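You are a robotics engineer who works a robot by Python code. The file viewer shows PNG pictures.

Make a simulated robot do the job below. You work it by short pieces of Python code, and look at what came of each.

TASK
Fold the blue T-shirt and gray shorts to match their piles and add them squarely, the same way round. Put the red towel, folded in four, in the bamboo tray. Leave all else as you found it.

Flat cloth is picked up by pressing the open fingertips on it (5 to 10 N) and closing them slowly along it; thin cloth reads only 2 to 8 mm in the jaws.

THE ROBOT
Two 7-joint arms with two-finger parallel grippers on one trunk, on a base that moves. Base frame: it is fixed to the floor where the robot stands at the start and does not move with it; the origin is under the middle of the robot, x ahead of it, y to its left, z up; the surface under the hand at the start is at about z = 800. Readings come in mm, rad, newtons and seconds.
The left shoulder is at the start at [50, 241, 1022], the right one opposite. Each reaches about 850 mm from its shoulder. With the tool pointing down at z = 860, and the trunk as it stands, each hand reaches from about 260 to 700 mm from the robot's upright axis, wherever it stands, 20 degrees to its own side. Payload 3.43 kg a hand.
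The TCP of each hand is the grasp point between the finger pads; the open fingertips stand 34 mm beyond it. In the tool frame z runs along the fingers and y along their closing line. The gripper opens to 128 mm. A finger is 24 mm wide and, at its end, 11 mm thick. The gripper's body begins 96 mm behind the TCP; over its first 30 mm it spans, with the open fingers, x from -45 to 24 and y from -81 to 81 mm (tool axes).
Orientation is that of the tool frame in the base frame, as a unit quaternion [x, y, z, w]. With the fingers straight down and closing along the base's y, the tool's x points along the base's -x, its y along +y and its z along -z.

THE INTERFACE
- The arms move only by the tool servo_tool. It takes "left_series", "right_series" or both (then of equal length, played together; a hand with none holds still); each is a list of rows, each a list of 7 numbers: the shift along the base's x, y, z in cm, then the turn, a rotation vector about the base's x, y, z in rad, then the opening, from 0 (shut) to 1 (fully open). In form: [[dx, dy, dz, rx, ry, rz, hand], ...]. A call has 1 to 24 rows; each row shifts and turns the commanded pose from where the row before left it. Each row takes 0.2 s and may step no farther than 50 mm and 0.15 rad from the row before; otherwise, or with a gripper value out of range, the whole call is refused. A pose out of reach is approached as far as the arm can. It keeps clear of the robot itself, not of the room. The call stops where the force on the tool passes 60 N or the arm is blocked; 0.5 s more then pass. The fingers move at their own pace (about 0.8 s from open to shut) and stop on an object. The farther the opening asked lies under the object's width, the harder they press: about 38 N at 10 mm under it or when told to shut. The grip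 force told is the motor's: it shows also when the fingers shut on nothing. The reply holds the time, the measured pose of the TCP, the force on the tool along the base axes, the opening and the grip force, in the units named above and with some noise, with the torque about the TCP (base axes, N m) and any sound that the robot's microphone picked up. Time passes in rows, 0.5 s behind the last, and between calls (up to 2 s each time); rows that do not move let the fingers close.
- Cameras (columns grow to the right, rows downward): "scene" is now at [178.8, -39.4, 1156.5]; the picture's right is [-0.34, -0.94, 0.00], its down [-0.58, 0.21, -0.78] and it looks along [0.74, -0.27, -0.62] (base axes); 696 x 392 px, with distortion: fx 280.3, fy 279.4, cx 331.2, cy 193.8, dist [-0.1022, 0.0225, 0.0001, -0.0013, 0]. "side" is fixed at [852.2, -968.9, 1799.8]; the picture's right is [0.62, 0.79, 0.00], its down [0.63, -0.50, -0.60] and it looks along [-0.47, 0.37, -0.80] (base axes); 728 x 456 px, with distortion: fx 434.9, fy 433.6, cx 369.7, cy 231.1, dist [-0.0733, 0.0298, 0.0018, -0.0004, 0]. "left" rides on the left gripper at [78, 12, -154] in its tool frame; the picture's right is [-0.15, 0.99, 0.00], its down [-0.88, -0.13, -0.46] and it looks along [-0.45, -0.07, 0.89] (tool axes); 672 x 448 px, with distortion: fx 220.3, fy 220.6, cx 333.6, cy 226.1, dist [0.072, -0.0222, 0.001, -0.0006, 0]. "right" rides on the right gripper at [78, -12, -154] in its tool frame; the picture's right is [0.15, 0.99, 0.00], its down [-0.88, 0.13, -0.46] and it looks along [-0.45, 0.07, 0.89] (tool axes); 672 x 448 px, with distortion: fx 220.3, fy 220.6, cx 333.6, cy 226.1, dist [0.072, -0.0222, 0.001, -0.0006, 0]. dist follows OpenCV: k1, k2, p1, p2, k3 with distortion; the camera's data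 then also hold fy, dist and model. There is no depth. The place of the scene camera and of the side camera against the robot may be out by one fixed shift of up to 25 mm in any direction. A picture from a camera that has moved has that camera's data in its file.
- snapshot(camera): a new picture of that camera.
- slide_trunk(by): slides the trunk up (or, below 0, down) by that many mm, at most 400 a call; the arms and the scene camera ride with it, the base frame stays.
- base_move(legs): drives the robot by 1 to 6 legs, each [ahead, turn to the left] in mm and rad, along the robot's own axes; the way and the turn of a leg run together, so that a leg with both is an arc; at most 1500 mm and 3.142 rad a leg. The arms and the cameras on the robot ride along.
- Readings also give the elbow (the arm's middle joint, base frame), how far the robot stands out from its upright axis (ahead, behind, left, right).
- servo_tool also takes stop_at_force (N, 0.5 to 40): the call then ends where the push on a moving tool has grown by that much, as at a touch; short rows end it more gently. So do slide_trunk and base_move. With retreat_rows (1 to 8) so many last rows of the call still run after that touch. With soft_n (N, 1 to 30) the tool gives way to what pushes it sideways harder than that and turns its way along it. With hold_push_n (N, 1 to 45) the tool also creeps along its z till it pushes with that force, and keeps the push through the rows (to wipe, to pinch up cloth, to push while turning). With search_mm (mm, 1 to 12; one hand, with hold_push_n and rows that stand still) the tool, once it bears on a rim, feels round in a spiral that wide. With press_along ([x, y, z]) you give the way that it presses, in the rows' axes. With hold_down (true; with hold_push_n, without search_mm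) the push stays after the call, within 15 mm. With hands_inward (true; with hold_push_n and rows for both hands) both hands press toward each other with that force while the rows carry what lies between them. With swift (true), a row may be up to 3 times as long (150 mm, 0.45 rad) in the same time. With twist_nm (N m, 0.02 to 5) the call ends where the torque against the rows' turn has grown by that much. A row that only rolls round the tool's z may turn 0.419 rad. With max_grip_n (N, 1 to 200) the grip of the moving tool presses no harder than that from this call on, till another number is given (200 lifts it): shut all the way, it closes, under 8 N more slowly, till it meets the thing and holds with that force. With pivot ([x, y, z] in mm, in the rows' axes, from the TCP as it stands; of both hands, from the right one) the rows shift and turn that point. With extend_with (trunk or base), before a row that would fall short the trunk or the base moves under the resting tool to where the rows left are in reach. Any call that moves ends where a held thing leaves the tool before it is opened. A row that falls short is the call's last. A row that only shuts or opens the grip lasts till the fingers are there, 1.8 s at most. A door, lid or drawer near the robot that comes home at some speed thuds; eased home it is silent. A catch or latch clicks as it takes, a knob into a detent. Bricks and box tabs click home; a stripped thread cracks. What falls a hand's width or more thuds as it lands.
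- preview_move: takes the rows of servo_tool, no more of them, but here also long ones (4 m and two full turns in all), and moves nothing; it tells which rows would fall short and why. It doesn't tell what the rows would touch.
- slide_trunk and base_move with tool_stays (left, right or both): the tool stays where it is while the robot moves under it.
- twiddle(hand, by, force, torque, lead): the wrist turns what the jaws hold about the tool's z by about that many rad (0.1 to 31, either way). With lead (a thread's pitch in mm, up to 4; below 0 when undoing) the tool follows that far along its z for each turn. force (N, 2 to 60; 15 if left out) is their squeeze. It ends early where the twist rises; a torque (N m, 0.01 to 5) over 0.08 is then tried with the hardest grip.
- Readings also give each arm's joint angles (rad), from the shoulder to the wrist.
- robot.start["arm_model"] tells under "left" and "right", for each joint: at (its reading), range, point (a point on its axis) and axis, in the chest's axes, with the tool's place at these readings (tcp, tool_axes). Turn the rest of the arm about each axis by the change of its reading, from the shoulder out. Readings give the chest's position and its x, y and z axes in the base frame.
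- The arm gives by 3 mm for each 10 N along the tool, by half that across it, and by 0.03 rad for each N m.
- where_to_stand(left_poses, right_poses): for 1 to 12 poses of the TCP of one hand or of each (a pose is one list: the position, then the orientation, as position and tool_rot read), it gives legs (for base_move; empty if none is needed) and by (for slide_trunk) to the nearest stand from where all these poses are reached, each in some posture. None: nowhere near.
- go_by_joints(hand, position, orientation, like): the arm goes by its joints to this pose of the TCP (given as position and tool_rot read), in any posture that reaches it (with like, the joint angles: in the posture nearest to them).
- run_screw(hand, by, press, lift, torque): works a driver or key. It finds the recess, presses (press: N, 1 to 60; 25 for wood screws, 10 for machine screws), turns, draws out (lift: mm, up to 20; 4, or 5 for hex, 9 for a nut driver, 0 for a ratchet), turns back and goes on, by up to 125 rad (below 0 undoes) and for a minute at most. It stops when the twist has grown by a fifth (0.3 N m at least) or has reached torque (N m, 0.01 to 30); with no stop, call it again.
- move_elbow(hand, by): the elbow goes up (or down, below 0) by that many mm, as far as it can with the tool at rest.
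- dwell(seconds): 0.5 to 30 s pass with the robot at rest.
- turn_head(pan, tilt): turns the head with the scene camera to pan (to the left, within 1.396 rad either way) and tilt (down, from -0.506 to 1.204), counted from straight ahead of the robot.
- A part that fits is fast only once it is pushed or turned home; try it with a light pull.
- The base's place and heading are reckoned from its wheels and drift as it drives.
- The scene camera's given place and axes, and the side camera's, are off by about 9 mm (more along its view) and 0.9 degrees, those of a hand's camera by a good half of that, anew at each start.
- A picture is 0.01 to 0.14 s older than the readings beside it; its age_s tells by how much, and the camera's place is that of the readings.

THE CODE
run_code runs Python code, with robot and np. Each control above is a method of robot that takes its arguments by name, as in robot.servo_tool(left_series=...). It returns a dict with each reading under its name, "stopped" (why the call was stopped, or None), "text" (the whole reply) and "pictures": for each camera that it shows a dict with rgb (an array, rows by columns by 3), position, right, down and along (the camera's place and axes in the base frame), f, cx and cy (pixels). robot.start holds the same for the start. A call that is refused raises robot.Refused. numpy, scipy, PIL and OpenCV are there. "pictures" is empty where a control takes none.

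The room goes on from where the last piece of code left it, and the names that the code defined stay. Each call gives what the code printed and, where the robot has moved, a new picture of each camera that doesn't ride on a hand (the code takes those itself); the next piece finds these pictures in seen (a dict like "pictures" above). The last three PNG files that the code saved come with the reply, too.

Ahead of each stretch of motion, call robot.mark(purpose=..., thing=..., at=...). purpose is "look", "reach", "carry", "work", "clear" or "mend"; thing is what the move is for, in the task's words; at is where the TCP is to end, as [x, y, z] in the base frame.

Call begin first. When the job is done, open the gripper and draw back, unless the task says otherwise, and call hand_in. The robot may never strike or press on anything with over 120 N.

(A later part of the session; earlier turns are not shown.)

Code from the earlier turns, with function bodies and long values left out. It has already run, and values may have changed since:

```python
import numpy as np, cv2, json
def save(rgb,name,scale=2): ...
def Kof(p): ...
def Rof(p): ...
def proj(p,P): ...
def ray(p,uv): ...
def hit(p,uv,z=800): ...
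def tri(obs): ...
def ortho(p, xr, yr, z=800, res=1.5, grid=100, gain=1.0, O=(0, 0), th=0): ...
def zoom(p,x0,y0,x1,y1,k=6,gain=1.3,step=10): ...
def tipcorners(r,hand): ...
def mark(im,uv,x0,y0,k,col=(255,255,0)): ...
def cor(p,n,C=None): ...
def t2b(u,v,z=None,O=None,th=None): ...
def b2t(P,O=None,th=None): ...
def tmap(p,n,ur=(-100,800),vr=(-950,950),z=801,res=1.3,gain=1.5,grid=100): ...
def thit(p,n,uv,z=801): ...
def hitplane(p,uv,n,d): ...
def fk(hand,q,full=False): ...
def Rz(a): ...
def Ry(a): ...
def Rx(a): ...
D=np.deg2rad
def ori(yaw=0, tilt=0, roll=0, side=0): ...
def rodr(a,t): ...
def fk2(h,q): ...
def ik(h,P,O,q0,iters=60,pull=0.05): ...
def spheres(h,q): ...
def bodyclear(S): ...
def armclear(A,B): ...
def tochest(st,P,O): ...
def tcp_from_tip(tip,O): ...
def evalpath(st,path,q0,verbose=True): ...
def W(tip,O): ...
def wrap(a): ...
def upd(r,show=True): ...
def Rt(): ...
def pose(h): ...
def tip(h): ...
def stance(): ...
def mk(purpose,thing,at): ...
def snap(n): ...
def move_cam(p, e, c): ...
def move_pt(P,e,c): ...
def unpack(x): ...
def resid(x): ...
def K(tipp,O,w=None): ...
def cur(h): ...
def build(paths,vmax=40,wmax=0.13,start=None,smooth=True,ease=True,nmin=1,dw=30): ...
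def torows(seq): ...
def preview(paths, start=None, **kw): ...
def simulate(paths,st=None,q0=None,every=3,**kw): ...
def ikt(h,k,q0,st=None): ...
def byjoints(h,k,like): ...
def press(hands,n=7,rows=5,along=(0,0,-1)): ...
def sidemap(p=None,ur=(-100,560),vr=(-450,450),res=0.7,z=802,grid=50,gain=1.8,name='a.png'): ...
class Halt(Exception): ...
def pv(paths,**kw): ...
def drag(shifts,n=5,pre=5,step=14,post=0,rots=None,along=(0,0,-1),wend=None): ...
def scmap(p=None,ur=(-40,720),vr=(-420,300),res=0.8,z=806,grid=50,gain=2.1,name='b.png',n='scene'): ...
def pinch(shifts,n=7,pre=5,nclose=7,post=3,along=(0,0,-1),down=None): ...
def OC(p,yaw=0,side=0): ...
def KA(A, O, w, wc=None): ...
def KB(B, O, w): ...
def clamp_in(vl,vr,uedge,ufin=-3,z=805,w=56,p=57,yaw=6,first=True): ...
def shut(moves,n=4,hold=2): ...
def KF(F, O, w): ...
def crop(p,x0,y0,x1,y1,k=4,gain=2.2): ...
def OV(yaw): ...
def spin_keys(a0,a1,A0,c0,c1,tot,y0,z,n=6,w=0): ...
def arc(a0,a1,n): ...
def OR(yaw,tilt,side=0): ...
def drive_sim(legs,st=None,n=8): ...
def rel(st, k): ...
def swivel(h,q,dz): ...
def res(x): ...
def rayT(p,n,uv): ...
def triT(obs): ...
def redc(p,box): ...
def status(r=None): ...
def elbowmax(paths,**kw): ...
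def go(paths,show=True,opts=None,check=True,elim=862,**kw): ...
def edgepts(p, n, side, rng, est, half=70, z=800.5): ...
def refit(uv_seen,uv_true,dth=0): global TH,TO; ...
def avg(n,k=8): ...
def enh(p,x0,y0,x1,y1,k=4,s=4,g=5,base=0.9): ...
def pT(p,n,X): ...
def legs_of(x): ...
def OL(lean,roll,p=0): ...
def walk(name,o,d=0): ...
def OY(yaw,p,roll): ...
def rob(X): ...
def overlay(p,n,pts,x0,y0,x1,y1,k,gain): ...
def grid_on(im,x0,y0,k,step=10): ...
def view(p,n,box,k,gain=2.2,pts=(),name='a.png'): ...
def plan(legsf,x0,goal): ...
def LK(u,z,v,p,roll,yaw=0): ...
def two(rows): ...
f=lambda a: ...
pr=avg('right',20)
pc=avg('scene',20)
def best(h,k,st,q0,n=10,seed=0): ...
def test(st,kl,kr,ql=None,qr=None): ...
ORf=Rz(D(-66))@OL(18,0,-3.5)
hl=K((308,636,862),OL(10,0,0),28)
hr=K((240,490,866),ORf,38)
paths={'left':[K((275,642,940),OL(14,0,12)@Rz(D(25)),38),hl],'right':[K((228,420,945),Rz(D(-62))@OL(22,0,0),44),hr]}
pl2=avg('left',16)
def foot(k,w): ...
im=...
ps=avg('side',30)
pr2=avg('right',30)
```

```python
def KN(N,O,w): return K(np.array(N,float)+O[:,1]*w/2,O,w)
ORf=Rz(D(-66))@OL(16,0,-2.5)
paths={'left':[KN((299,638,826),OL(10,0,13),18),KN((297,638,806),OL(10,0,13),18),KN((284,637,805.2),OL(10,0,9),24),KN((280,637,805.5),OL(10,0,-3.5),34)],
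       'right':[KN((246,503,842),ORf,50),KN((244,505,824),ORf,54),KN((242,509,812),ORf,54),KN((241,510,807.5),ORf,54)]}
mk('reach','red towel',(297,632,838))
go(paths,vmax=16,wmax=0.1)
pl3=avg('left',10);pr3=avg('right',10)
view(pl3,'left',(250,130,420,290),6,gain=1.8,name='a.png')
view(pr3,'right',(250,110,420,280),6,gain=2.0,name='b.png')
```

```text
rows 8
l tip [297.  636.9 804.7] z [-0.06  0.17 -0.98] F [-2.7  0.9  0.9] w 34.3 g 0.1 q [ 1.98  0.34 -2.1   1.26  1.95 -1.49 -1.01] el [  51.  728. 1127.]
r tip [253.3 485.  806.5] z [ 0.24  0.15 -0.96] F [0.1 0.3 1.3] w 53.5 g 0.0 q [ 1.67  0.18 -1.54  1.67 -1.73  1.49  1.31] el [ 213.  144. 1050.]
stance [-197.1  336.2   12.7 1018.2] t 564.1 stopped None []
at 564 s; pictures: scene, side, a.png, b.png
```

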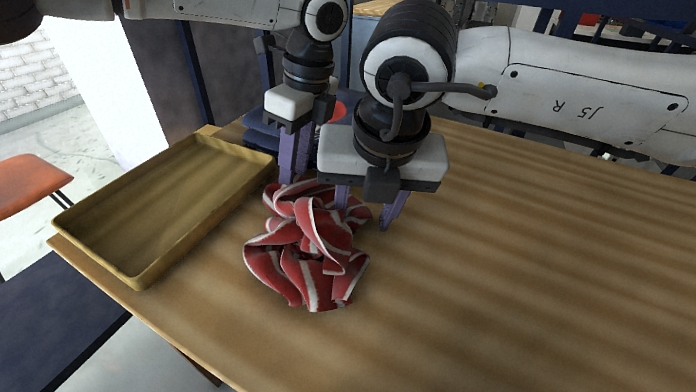

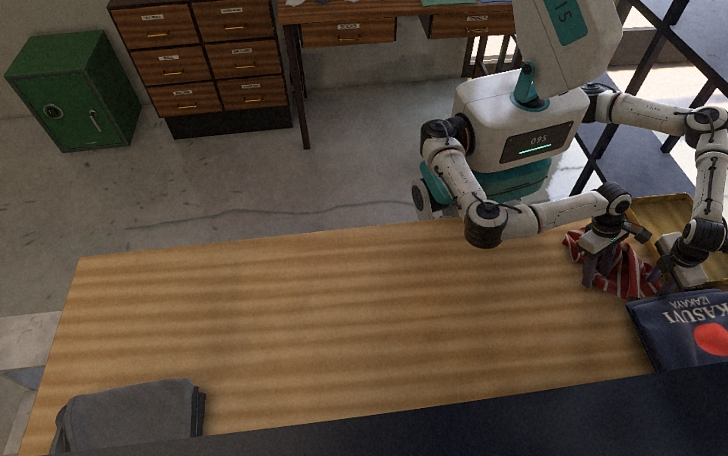

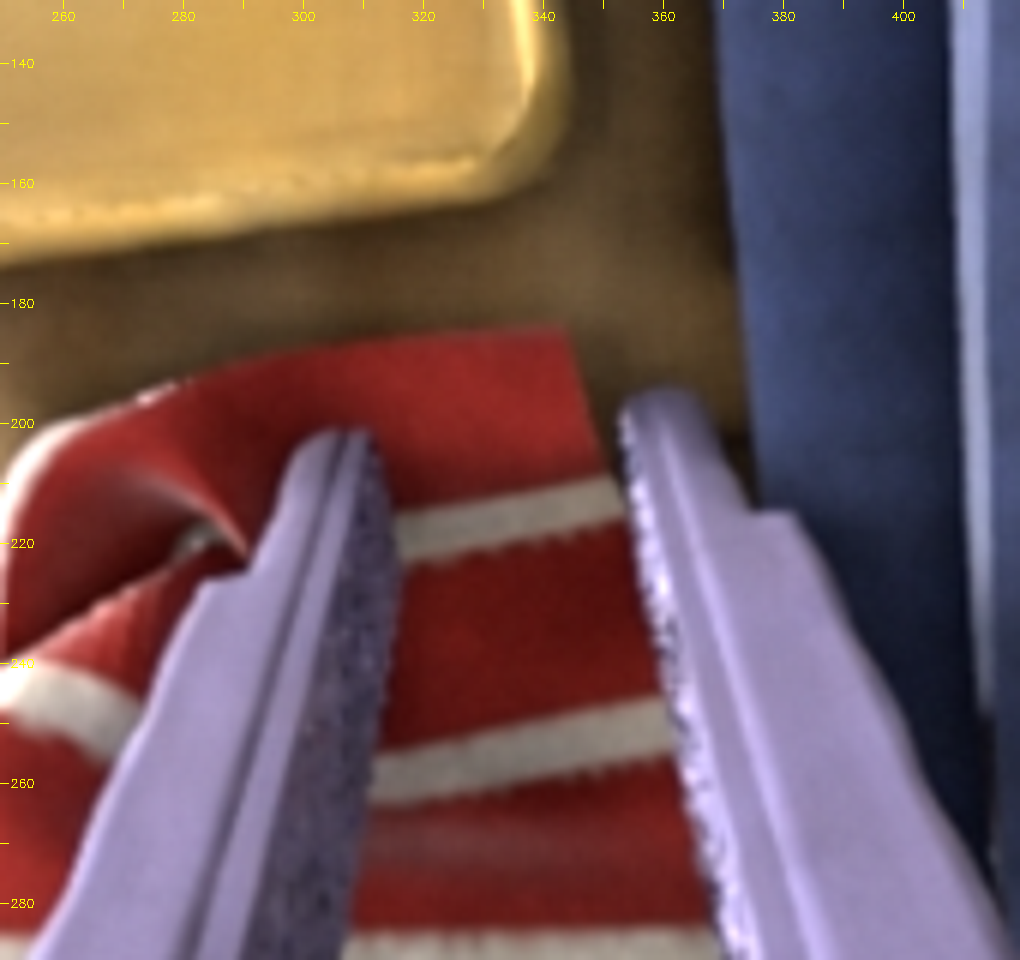

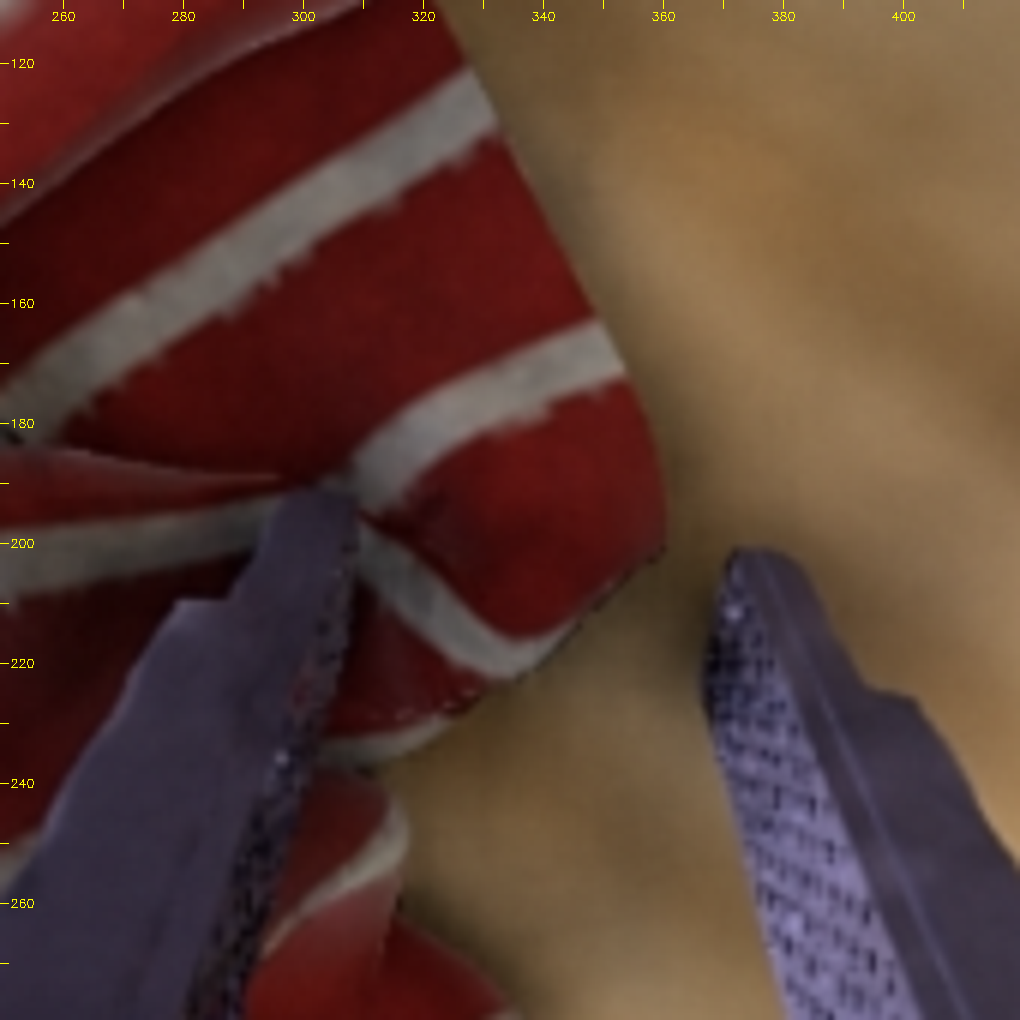

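```python
yR=pose('right')[1][:2,1]
mk('work','red towel',(280,632,836))
pinch({'left':(-16,0),'right':tuple(-25*yR)},n=7,pre=4,nclose=7,post=3)
pl3=avg('left',10);pr3=avg('right',10)
view(pl3,'left',(250,130,420,290),6,gain=1.8,name='a.png')
view(pr3,'right',(250,110,420,280),6,gain=2.0,name='b.png')
```

```text
l tip [282.  636.7 803.8] z [-0.05  0.18 -0.98] F [ 0.9 -0.1  8.5] w 1.8 g 34.6 q [ 2.    0.38 -2.1   1.35  1.93 -1.48 -0.96] el [  44.  738. 1131.]
r tip [242.9 507.4 804.8] z [ 0.24  0.16 -0.96] F [ 0.5 -3.   7.1] w 3.5 g 38.0 q [ 1.67  0.11 -1.54  1.62 -1.74  1.49  1.34] el [ 210.  167. 1050.]
stance [-197.1  336.2   12.7 1018.3] t 567.5 stopped None []
at 568 s; pictures: scene, side, a.png, b.png
```

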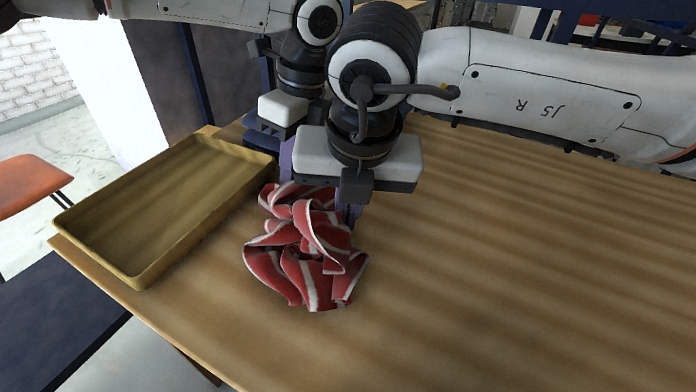

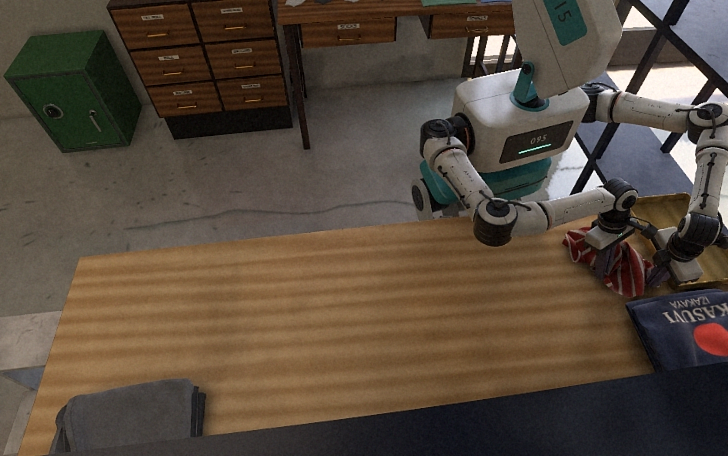

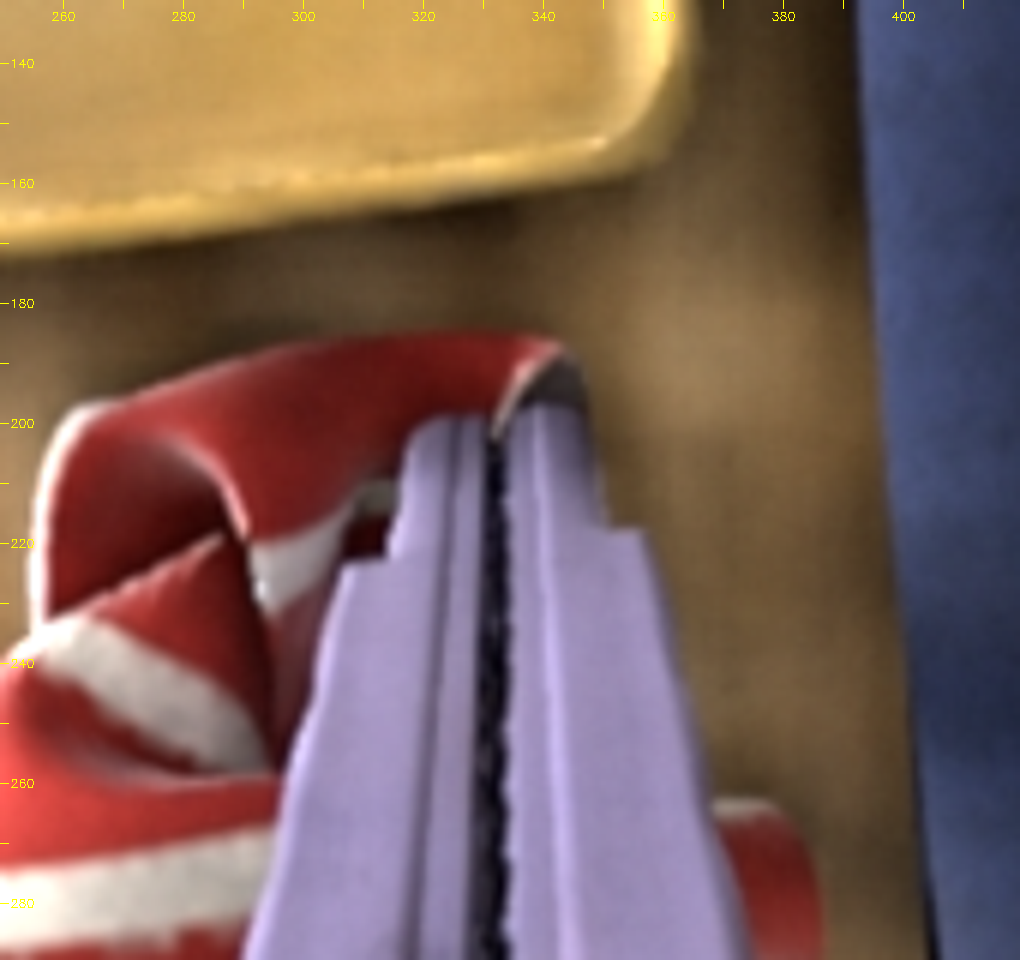

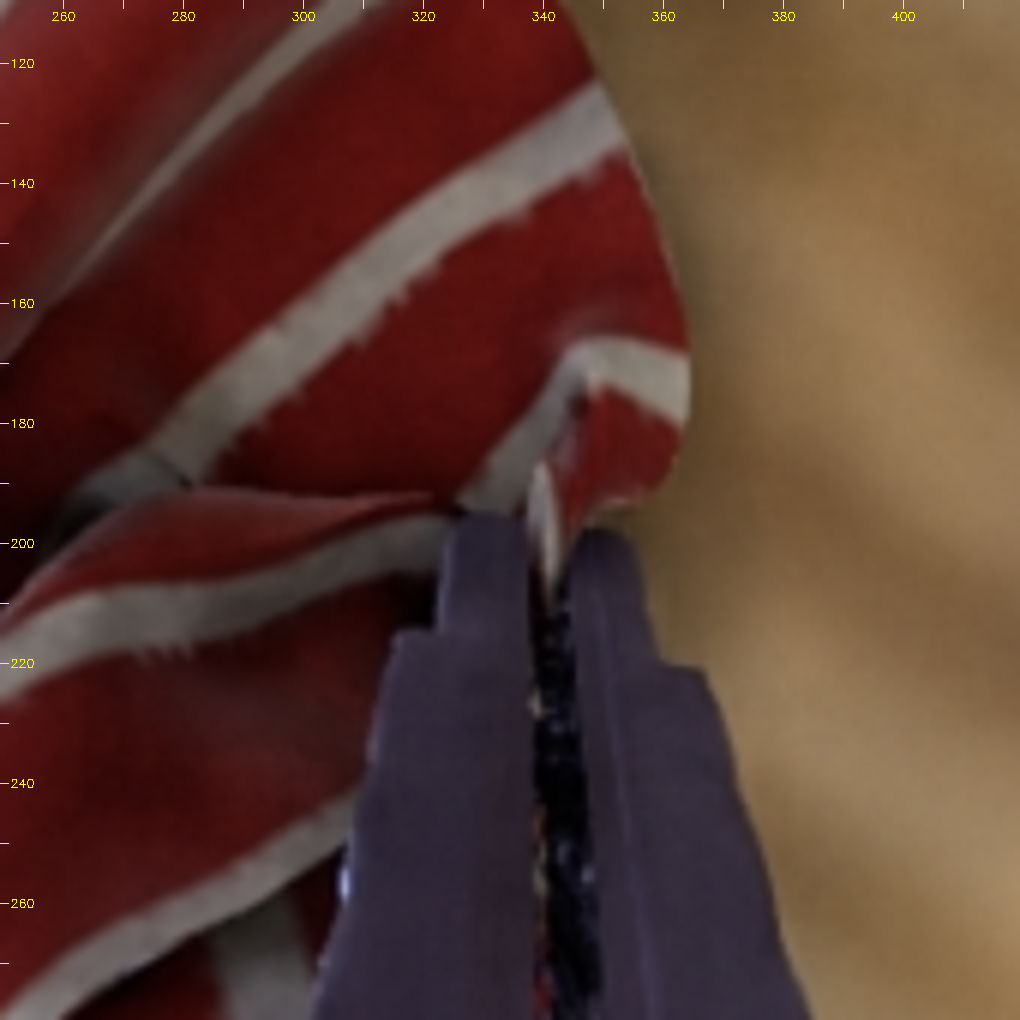

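```python
Y=Rz(D(7.7))
paths={'left':[K((276,625,865),OL(10,0,2),0),K((250,570,985),Y@OL(7,0,15),0),K((227,524,1090),Y@OL(4,0,25),0)],
       'right':[K((245,480,865),Rz(D(-50))@OL(16,0,2),0),K((248,405,985),Rz(D(-18))@OL(16,0,15),0),K((251,348,1090),Y@OL(16,0,25),0)]}
simulate(paths,every=3,vmax=35);
mk('carry','red towel',(215,520,1120))
go(paths,vmax=35)
pc=avg('scene',8);ps=avg('side',8)
view(ps,'side',(480,90,700,330),4,gain=1.6,name='a.png')
```

```text
0 l e=0/0.00 q=[ 2.   0.4 -2.   1.4  1.9 -1.5 -1. ] el=[  44.  742. 1124.] body=138 | r e=0/0.00 q=[ 1.7  0.1 -1.6  1.6 -1.7  1.5  1.3] el=[ 208.  166. 1055.] body=107 arms=23
3 l e=0/0.00 q=[ 2.   0.5 -1.9  1.5  1.8 -1.6 -0.9] el=[  23.  757. 1143.] body=143 | r e=0/0.00 q=[ 1.8  0.2 -1.5  1.7 -1.6  1.5  1. ] el=[ 203.  138. 1102.] body=114 arms=15
6 l e=0/0.00 q=[ 2.2  0.5 -1.8  1.6  1.9 -1.6 -0.7] el=[   2.  759. 1174.] body=143 | r e=0/0.00 q=[ 2.   0.3 -1.5  1.8 -1.4  1.6  0.6] el=[ 186.   90. 1148.] body=119 arms=17
9 l e=0/0.00 q=[ 2.3  0.5 -1.7  1.6  1.9 -1.7 -0.5] el=[ -18.  747. 1208.] body=137 | r e=0/0.00 q=[ 2.2  0.5 -1.4  1.8 -1.3  1.6  0.1] el=[ 161.   35. 1176.] body=112 arms=35
12 l e=0/0.00 q=[ 2.4  0.4 -1.6  1.6  1.9 -1.7 -0.5] el=[ -36.  730. 1236.] body=115 | r e=0/0.00 q=[ 2.2  0.6 -1.4  1.8 -1.2  1.6 -0.3] el=[ 138.   -6. 1186.] body=121 arms=67
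rows 12
l tip [ 226.3  524.1 1084.4] z [ 0.4   0.13 -0.91] F [ 0.2 -1.6 -0.6] w 1.8 g 34.1 q [ 2.57  0.4  -1.8   1.59  2.07 -1.6  -0.53] el [ -65.  719. 1261.]
r tip [ 251.6  348.  1086.2] z [ 0.37  0.32 -0.87] F [-0.1  0.5 -1.8] w 3.1 g 37.9 q [ 2.1   0.59 -1.16  1.76 -1.34  1.77 -0.25] el [ 162.    9. 1158.]
stance [-197.1  336.2   12.7 1017.1] t 570.6 stopped None []
at 572 s; pictures: scene, side, a.png
```

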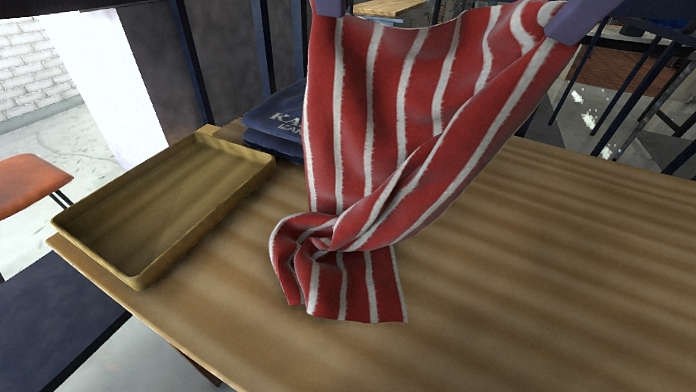

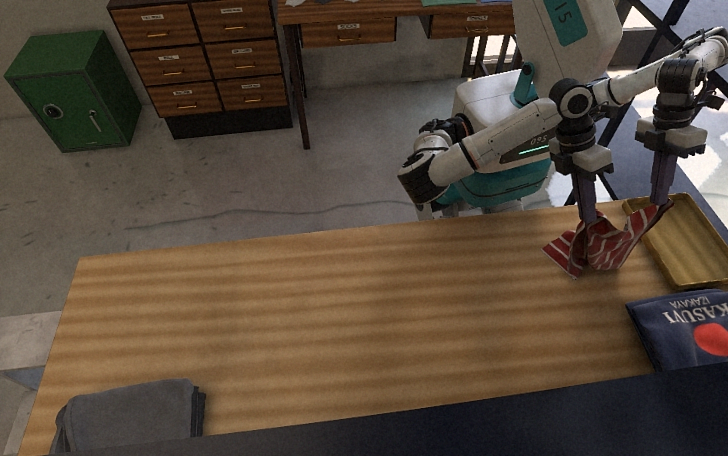

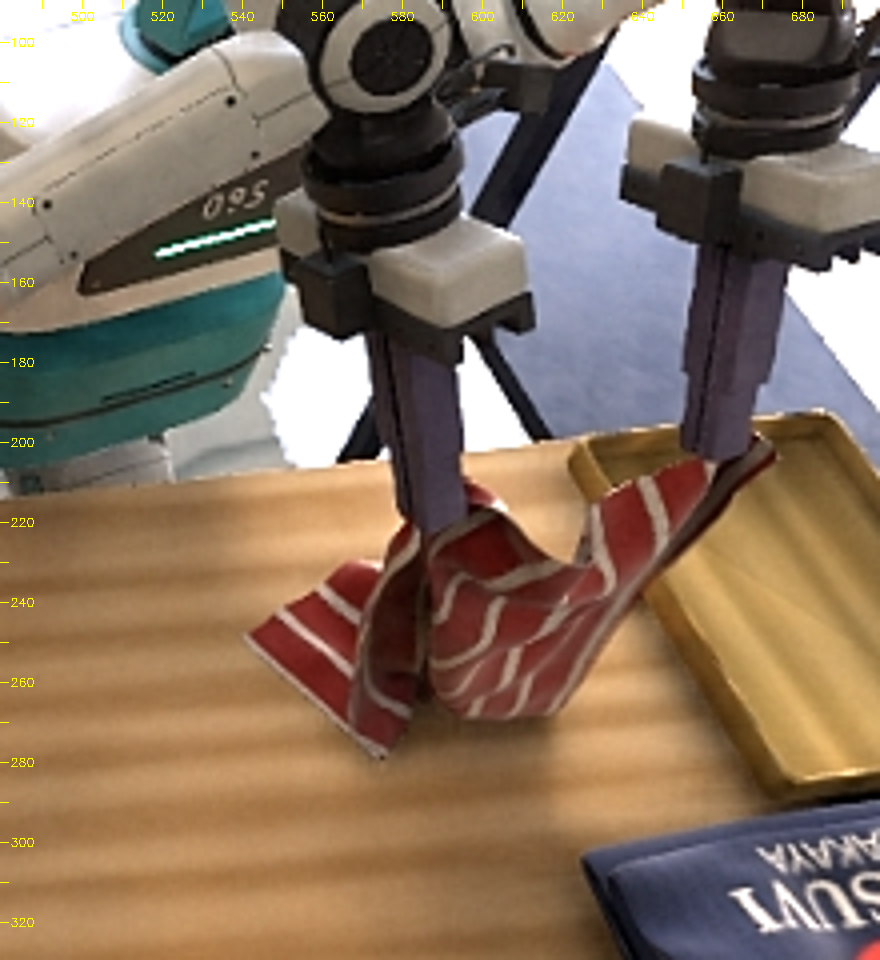

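```python
pl=avg('left',8);pr=avg('right',8)
view(pl,'left',(200,100,480,330),4,gain=1.7,name='a.png')
view(pr,'right',(150,0,480,330),3,gain=1.9,name='b.png')
view(pc,'scene',(260,0,620,330),3,gain=2.0,name='c.png')
```

```text
at 572 s; pictures: a.png, b.png, c.png
```

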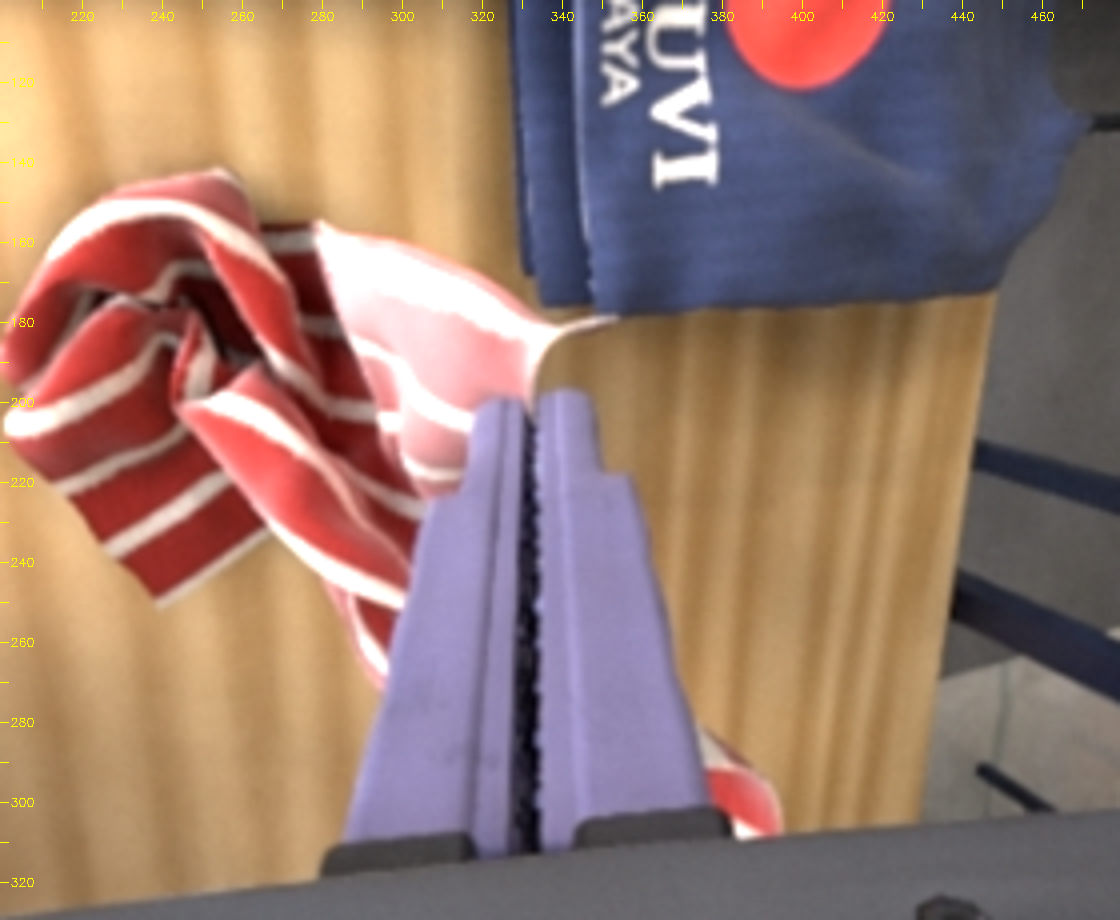

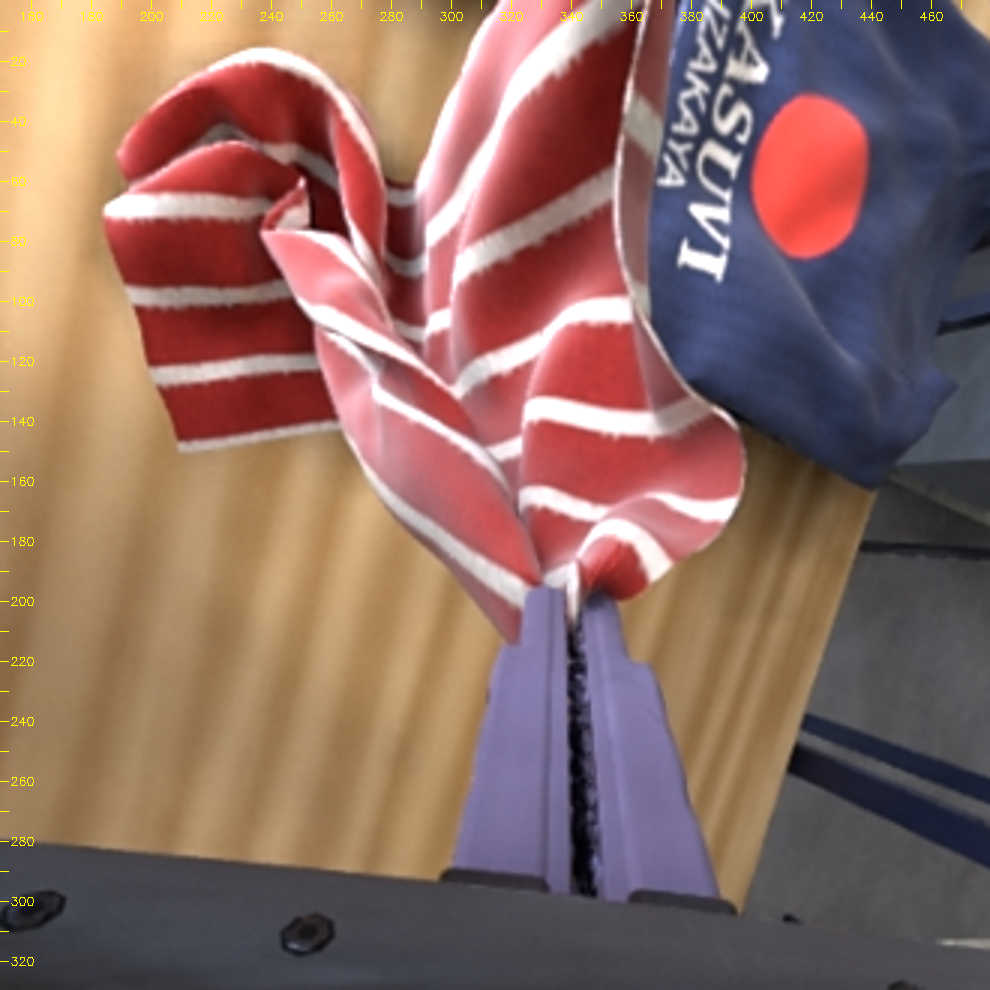

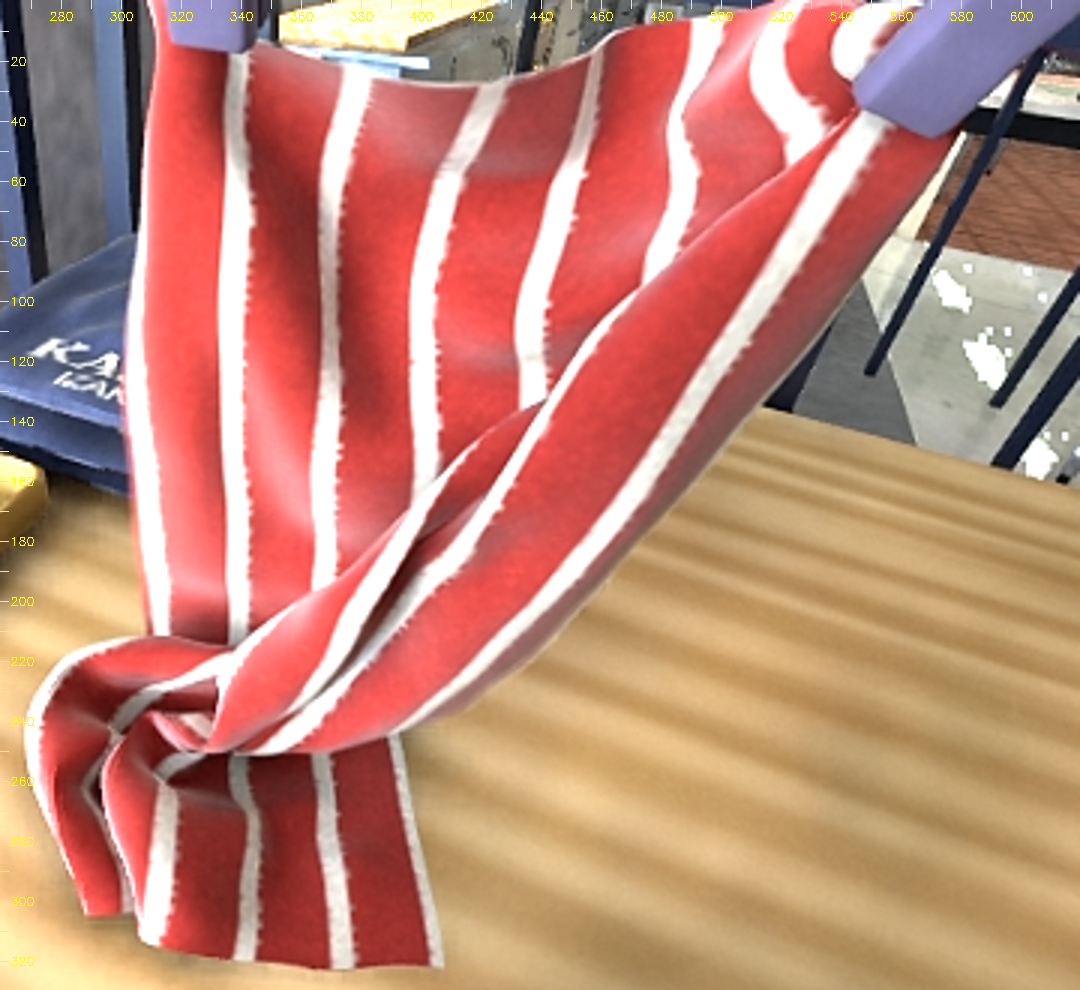

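```python
paths={'left':[K((205,538,1105),Y@OL(4,0,25),0)],'right':[K((234,324,1105),Y@OL(12,0,25),0)]}
mk('carry','red towel',(-90,330,1130))
go(paths,vmax=25,show=False)
upd(robot.base_move(legs=[[-320,D(-7.7)]]))
pc=avg('scene',4)
save(np.clip(pc['rgb']*1.6,0,255),'a.png',1.5)
```

```text
l tip [ -83.8  435.  1104.8] z [ 0.42  0.07 -0.9 ] F [-1.1 -1.3 -0.5] w 1.8 g 33.8 q [ 2.62  0.46 -1.78  1.62  2.09 -1.65 -0.54] el [-345.  664. 1264.]
r tip [ -83.5  219.4 1104.1] z [ 0.42  0.21 -0.88] F [-0.7  0.3  0.3] w 3.1 g 37.4 q [ 2.24  0.62 -1.25  1.76 -1.24  1.8  -0.24] el [-220.  -94. 1186.]
stance [-506.3  284.1    5.2 1018.3] t 575.0 stopped None []
at 575 s; pictures: scene, side, a.png
```

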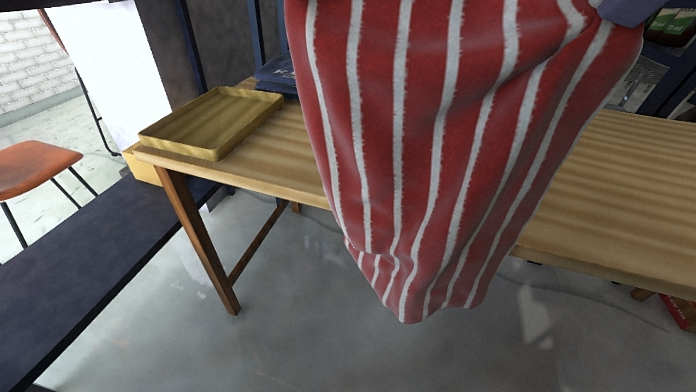

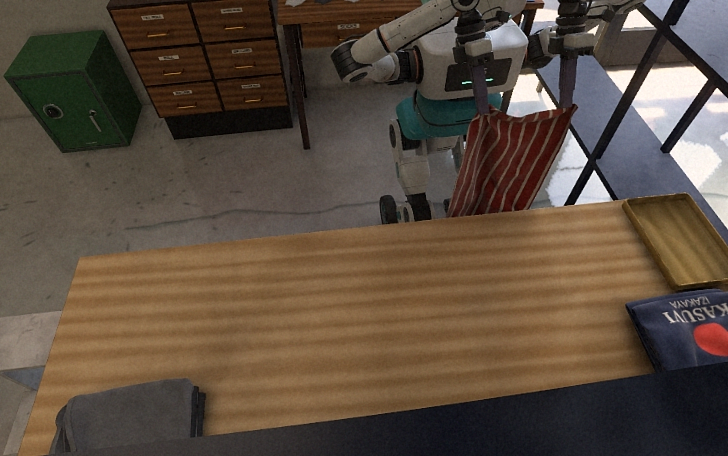

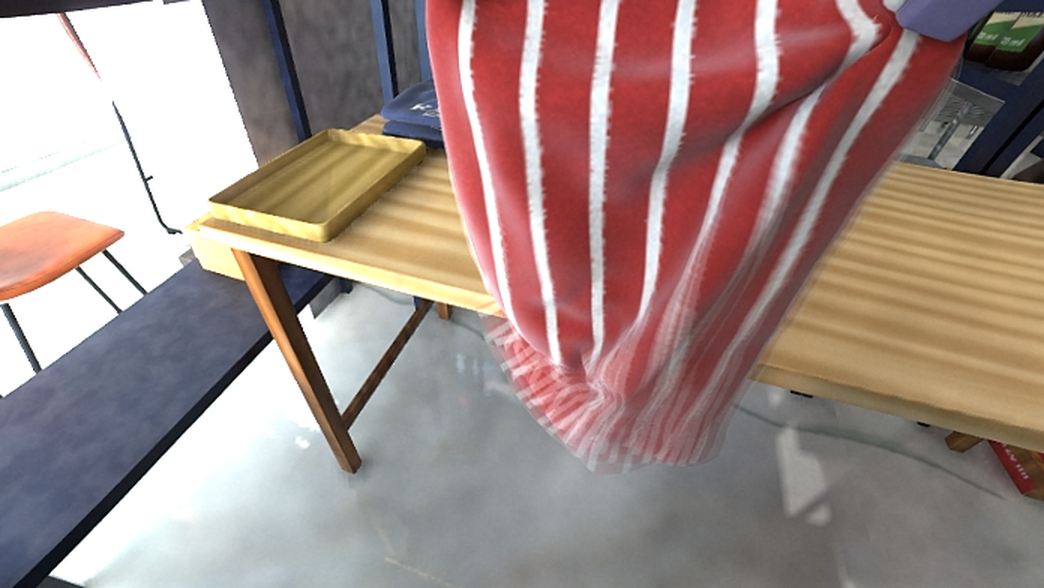

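```python
pc=avg('scene',6);ps=avg('side',10);pl=avg('left',6);pr=avg('right',6)
view(ps,'side',(430,60,610,230),6,gain=2.2,name='a.png')
view(pc,'scene',(260,0,680,380),2,gain=2.0,name='b.png')
im=np.hstack([crop(pl,220,110,460,330,3,1.7),crop(pr,220,60,460,280,3,1.9)]);save(im,'c.png',1)
```

```text
at 579 s; pictures: a.png, b.png, c.png
```

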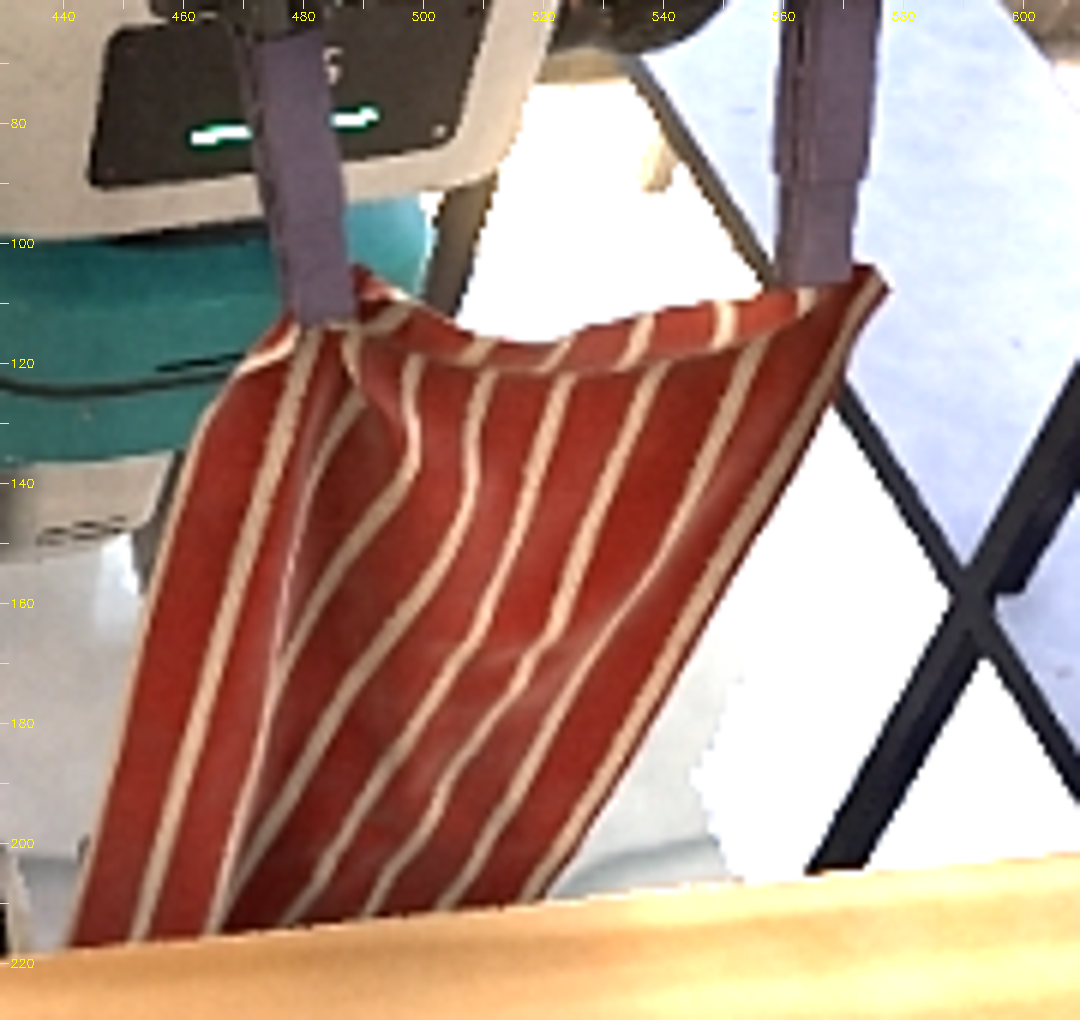

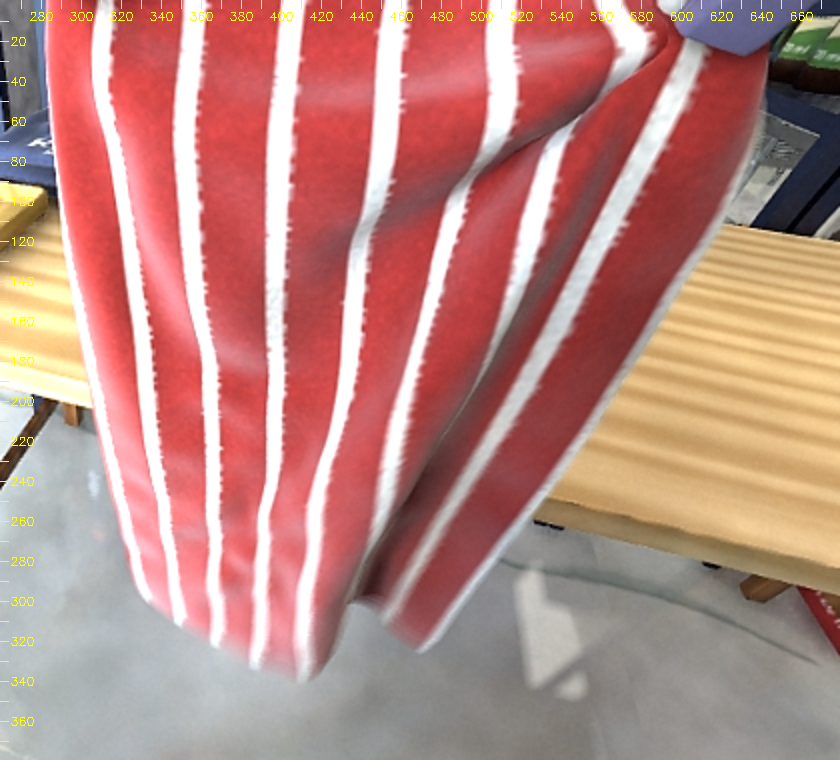

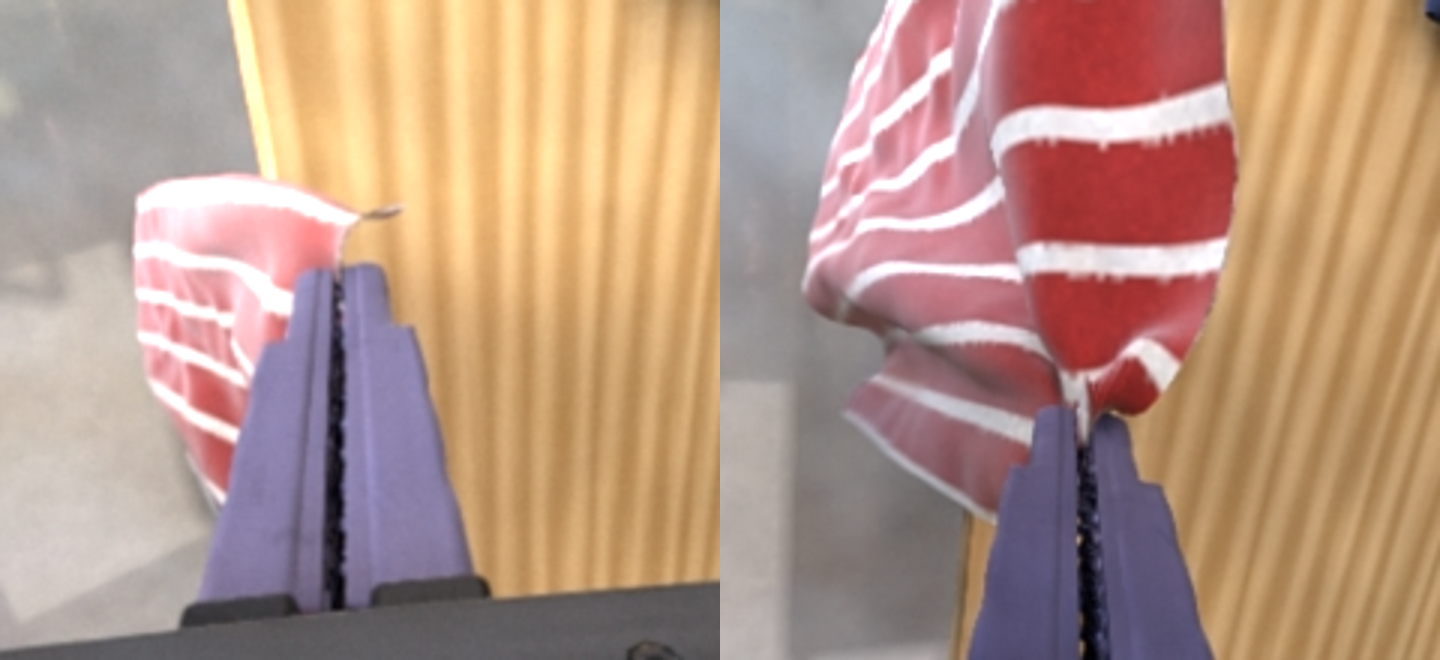

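```python
paths={'left':[K((-70,424,980),OL(2,0,22),0),K((-25,415,868),OL(2,0,22),0)],
       'right':[K((-76,205,962),OL(8,0,22),0),K((-42,194,860),OL(6,0,22),0)]}
mk('work','red towel',(385,330,840))
go(paths,vmax=35)
upd(robot.base_move(legs=[[290,0]]))
ps=avg('side',6);sidemap(ps,ur=(-100,520),vr=(50,700),res=0.8,name='a.png')
```

```text
rows 9
l tip [-26.7 414.7 868.2] z [ 0.37  0.04 -0.93] F [-0.3 -0.9  1.5] w 1.8 g 34.2 q [ 2.25  0.42 -2.02  1.89  1.74 -1.18 -0.28] el [-262.  663. 1194.]
r tip [-43.  193.6 860.1] z [ 0.37  0.11 -0.92] F [-1.8  0.8  0.6] w 3.1 g 37.9 q [ 1.83  0.78 -1.54  2.14 -1.67  1.5  -0.13] el [-195. -131. 1079.]
stance [-513.   288.3    5.2 1017.9] t 581.8 stopped None []
l tip [259.1 440.8 868.3] z [ 0.37  0.04 -0.93] F [-1.3 -2.   0.2] w 1.8 g 34.0 q [ 2.25  0.42 -2.02  1.89  1.74 -1.18 -0.28] el [  24.  689. 1194.]
r tip [243.8 220.1 860.5] z [ 0.37  0.11 -0.92] F [-0.3  0.6 -1.5] w 3.1 g 38.4 q [ 1.83  0.78 -1.53  2.14 -1.66  1.5  -0.13] el [  93. -104. 1079.]
stance [-223.7  311.4    5.2 1017.9] t 584.0 stopped None []
at 584 s; pictures: scene, side, a.png
```

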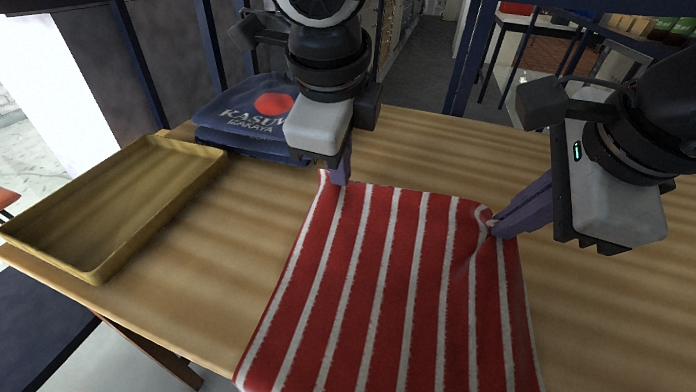

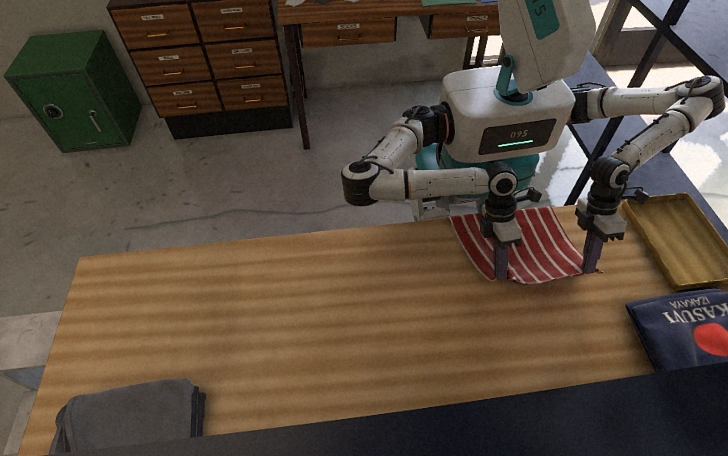

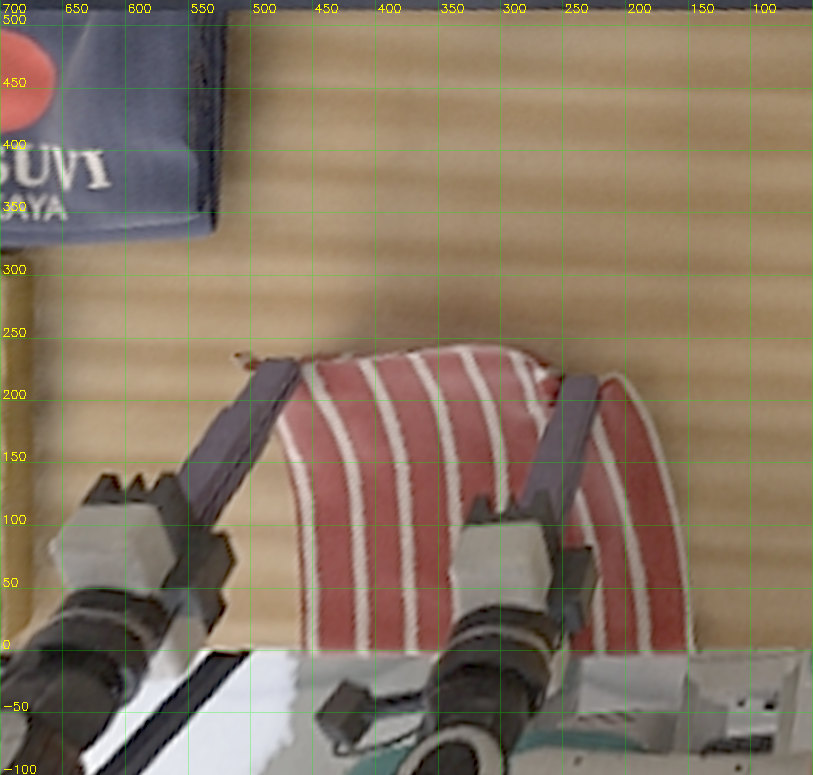

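```python
pc=avg('scene',12);ps=avg('side',12);pl=avg('left',8);pr=avg('right',8)
view(pc,'scene',(440,180,540,280),10,gain=2.2,name='a.png')
view(ps,'side',(470,250,540,300),14,gain=2.0,name='b.png')
im=np.hstack([crop(pl,260,140,420,300,4,1.7),crop(pr,260,120,420,280,4,1.9)]);save(im,'c.png',1)
```

```text
at 586 s; pictures: a.png, b.png, c.png
```

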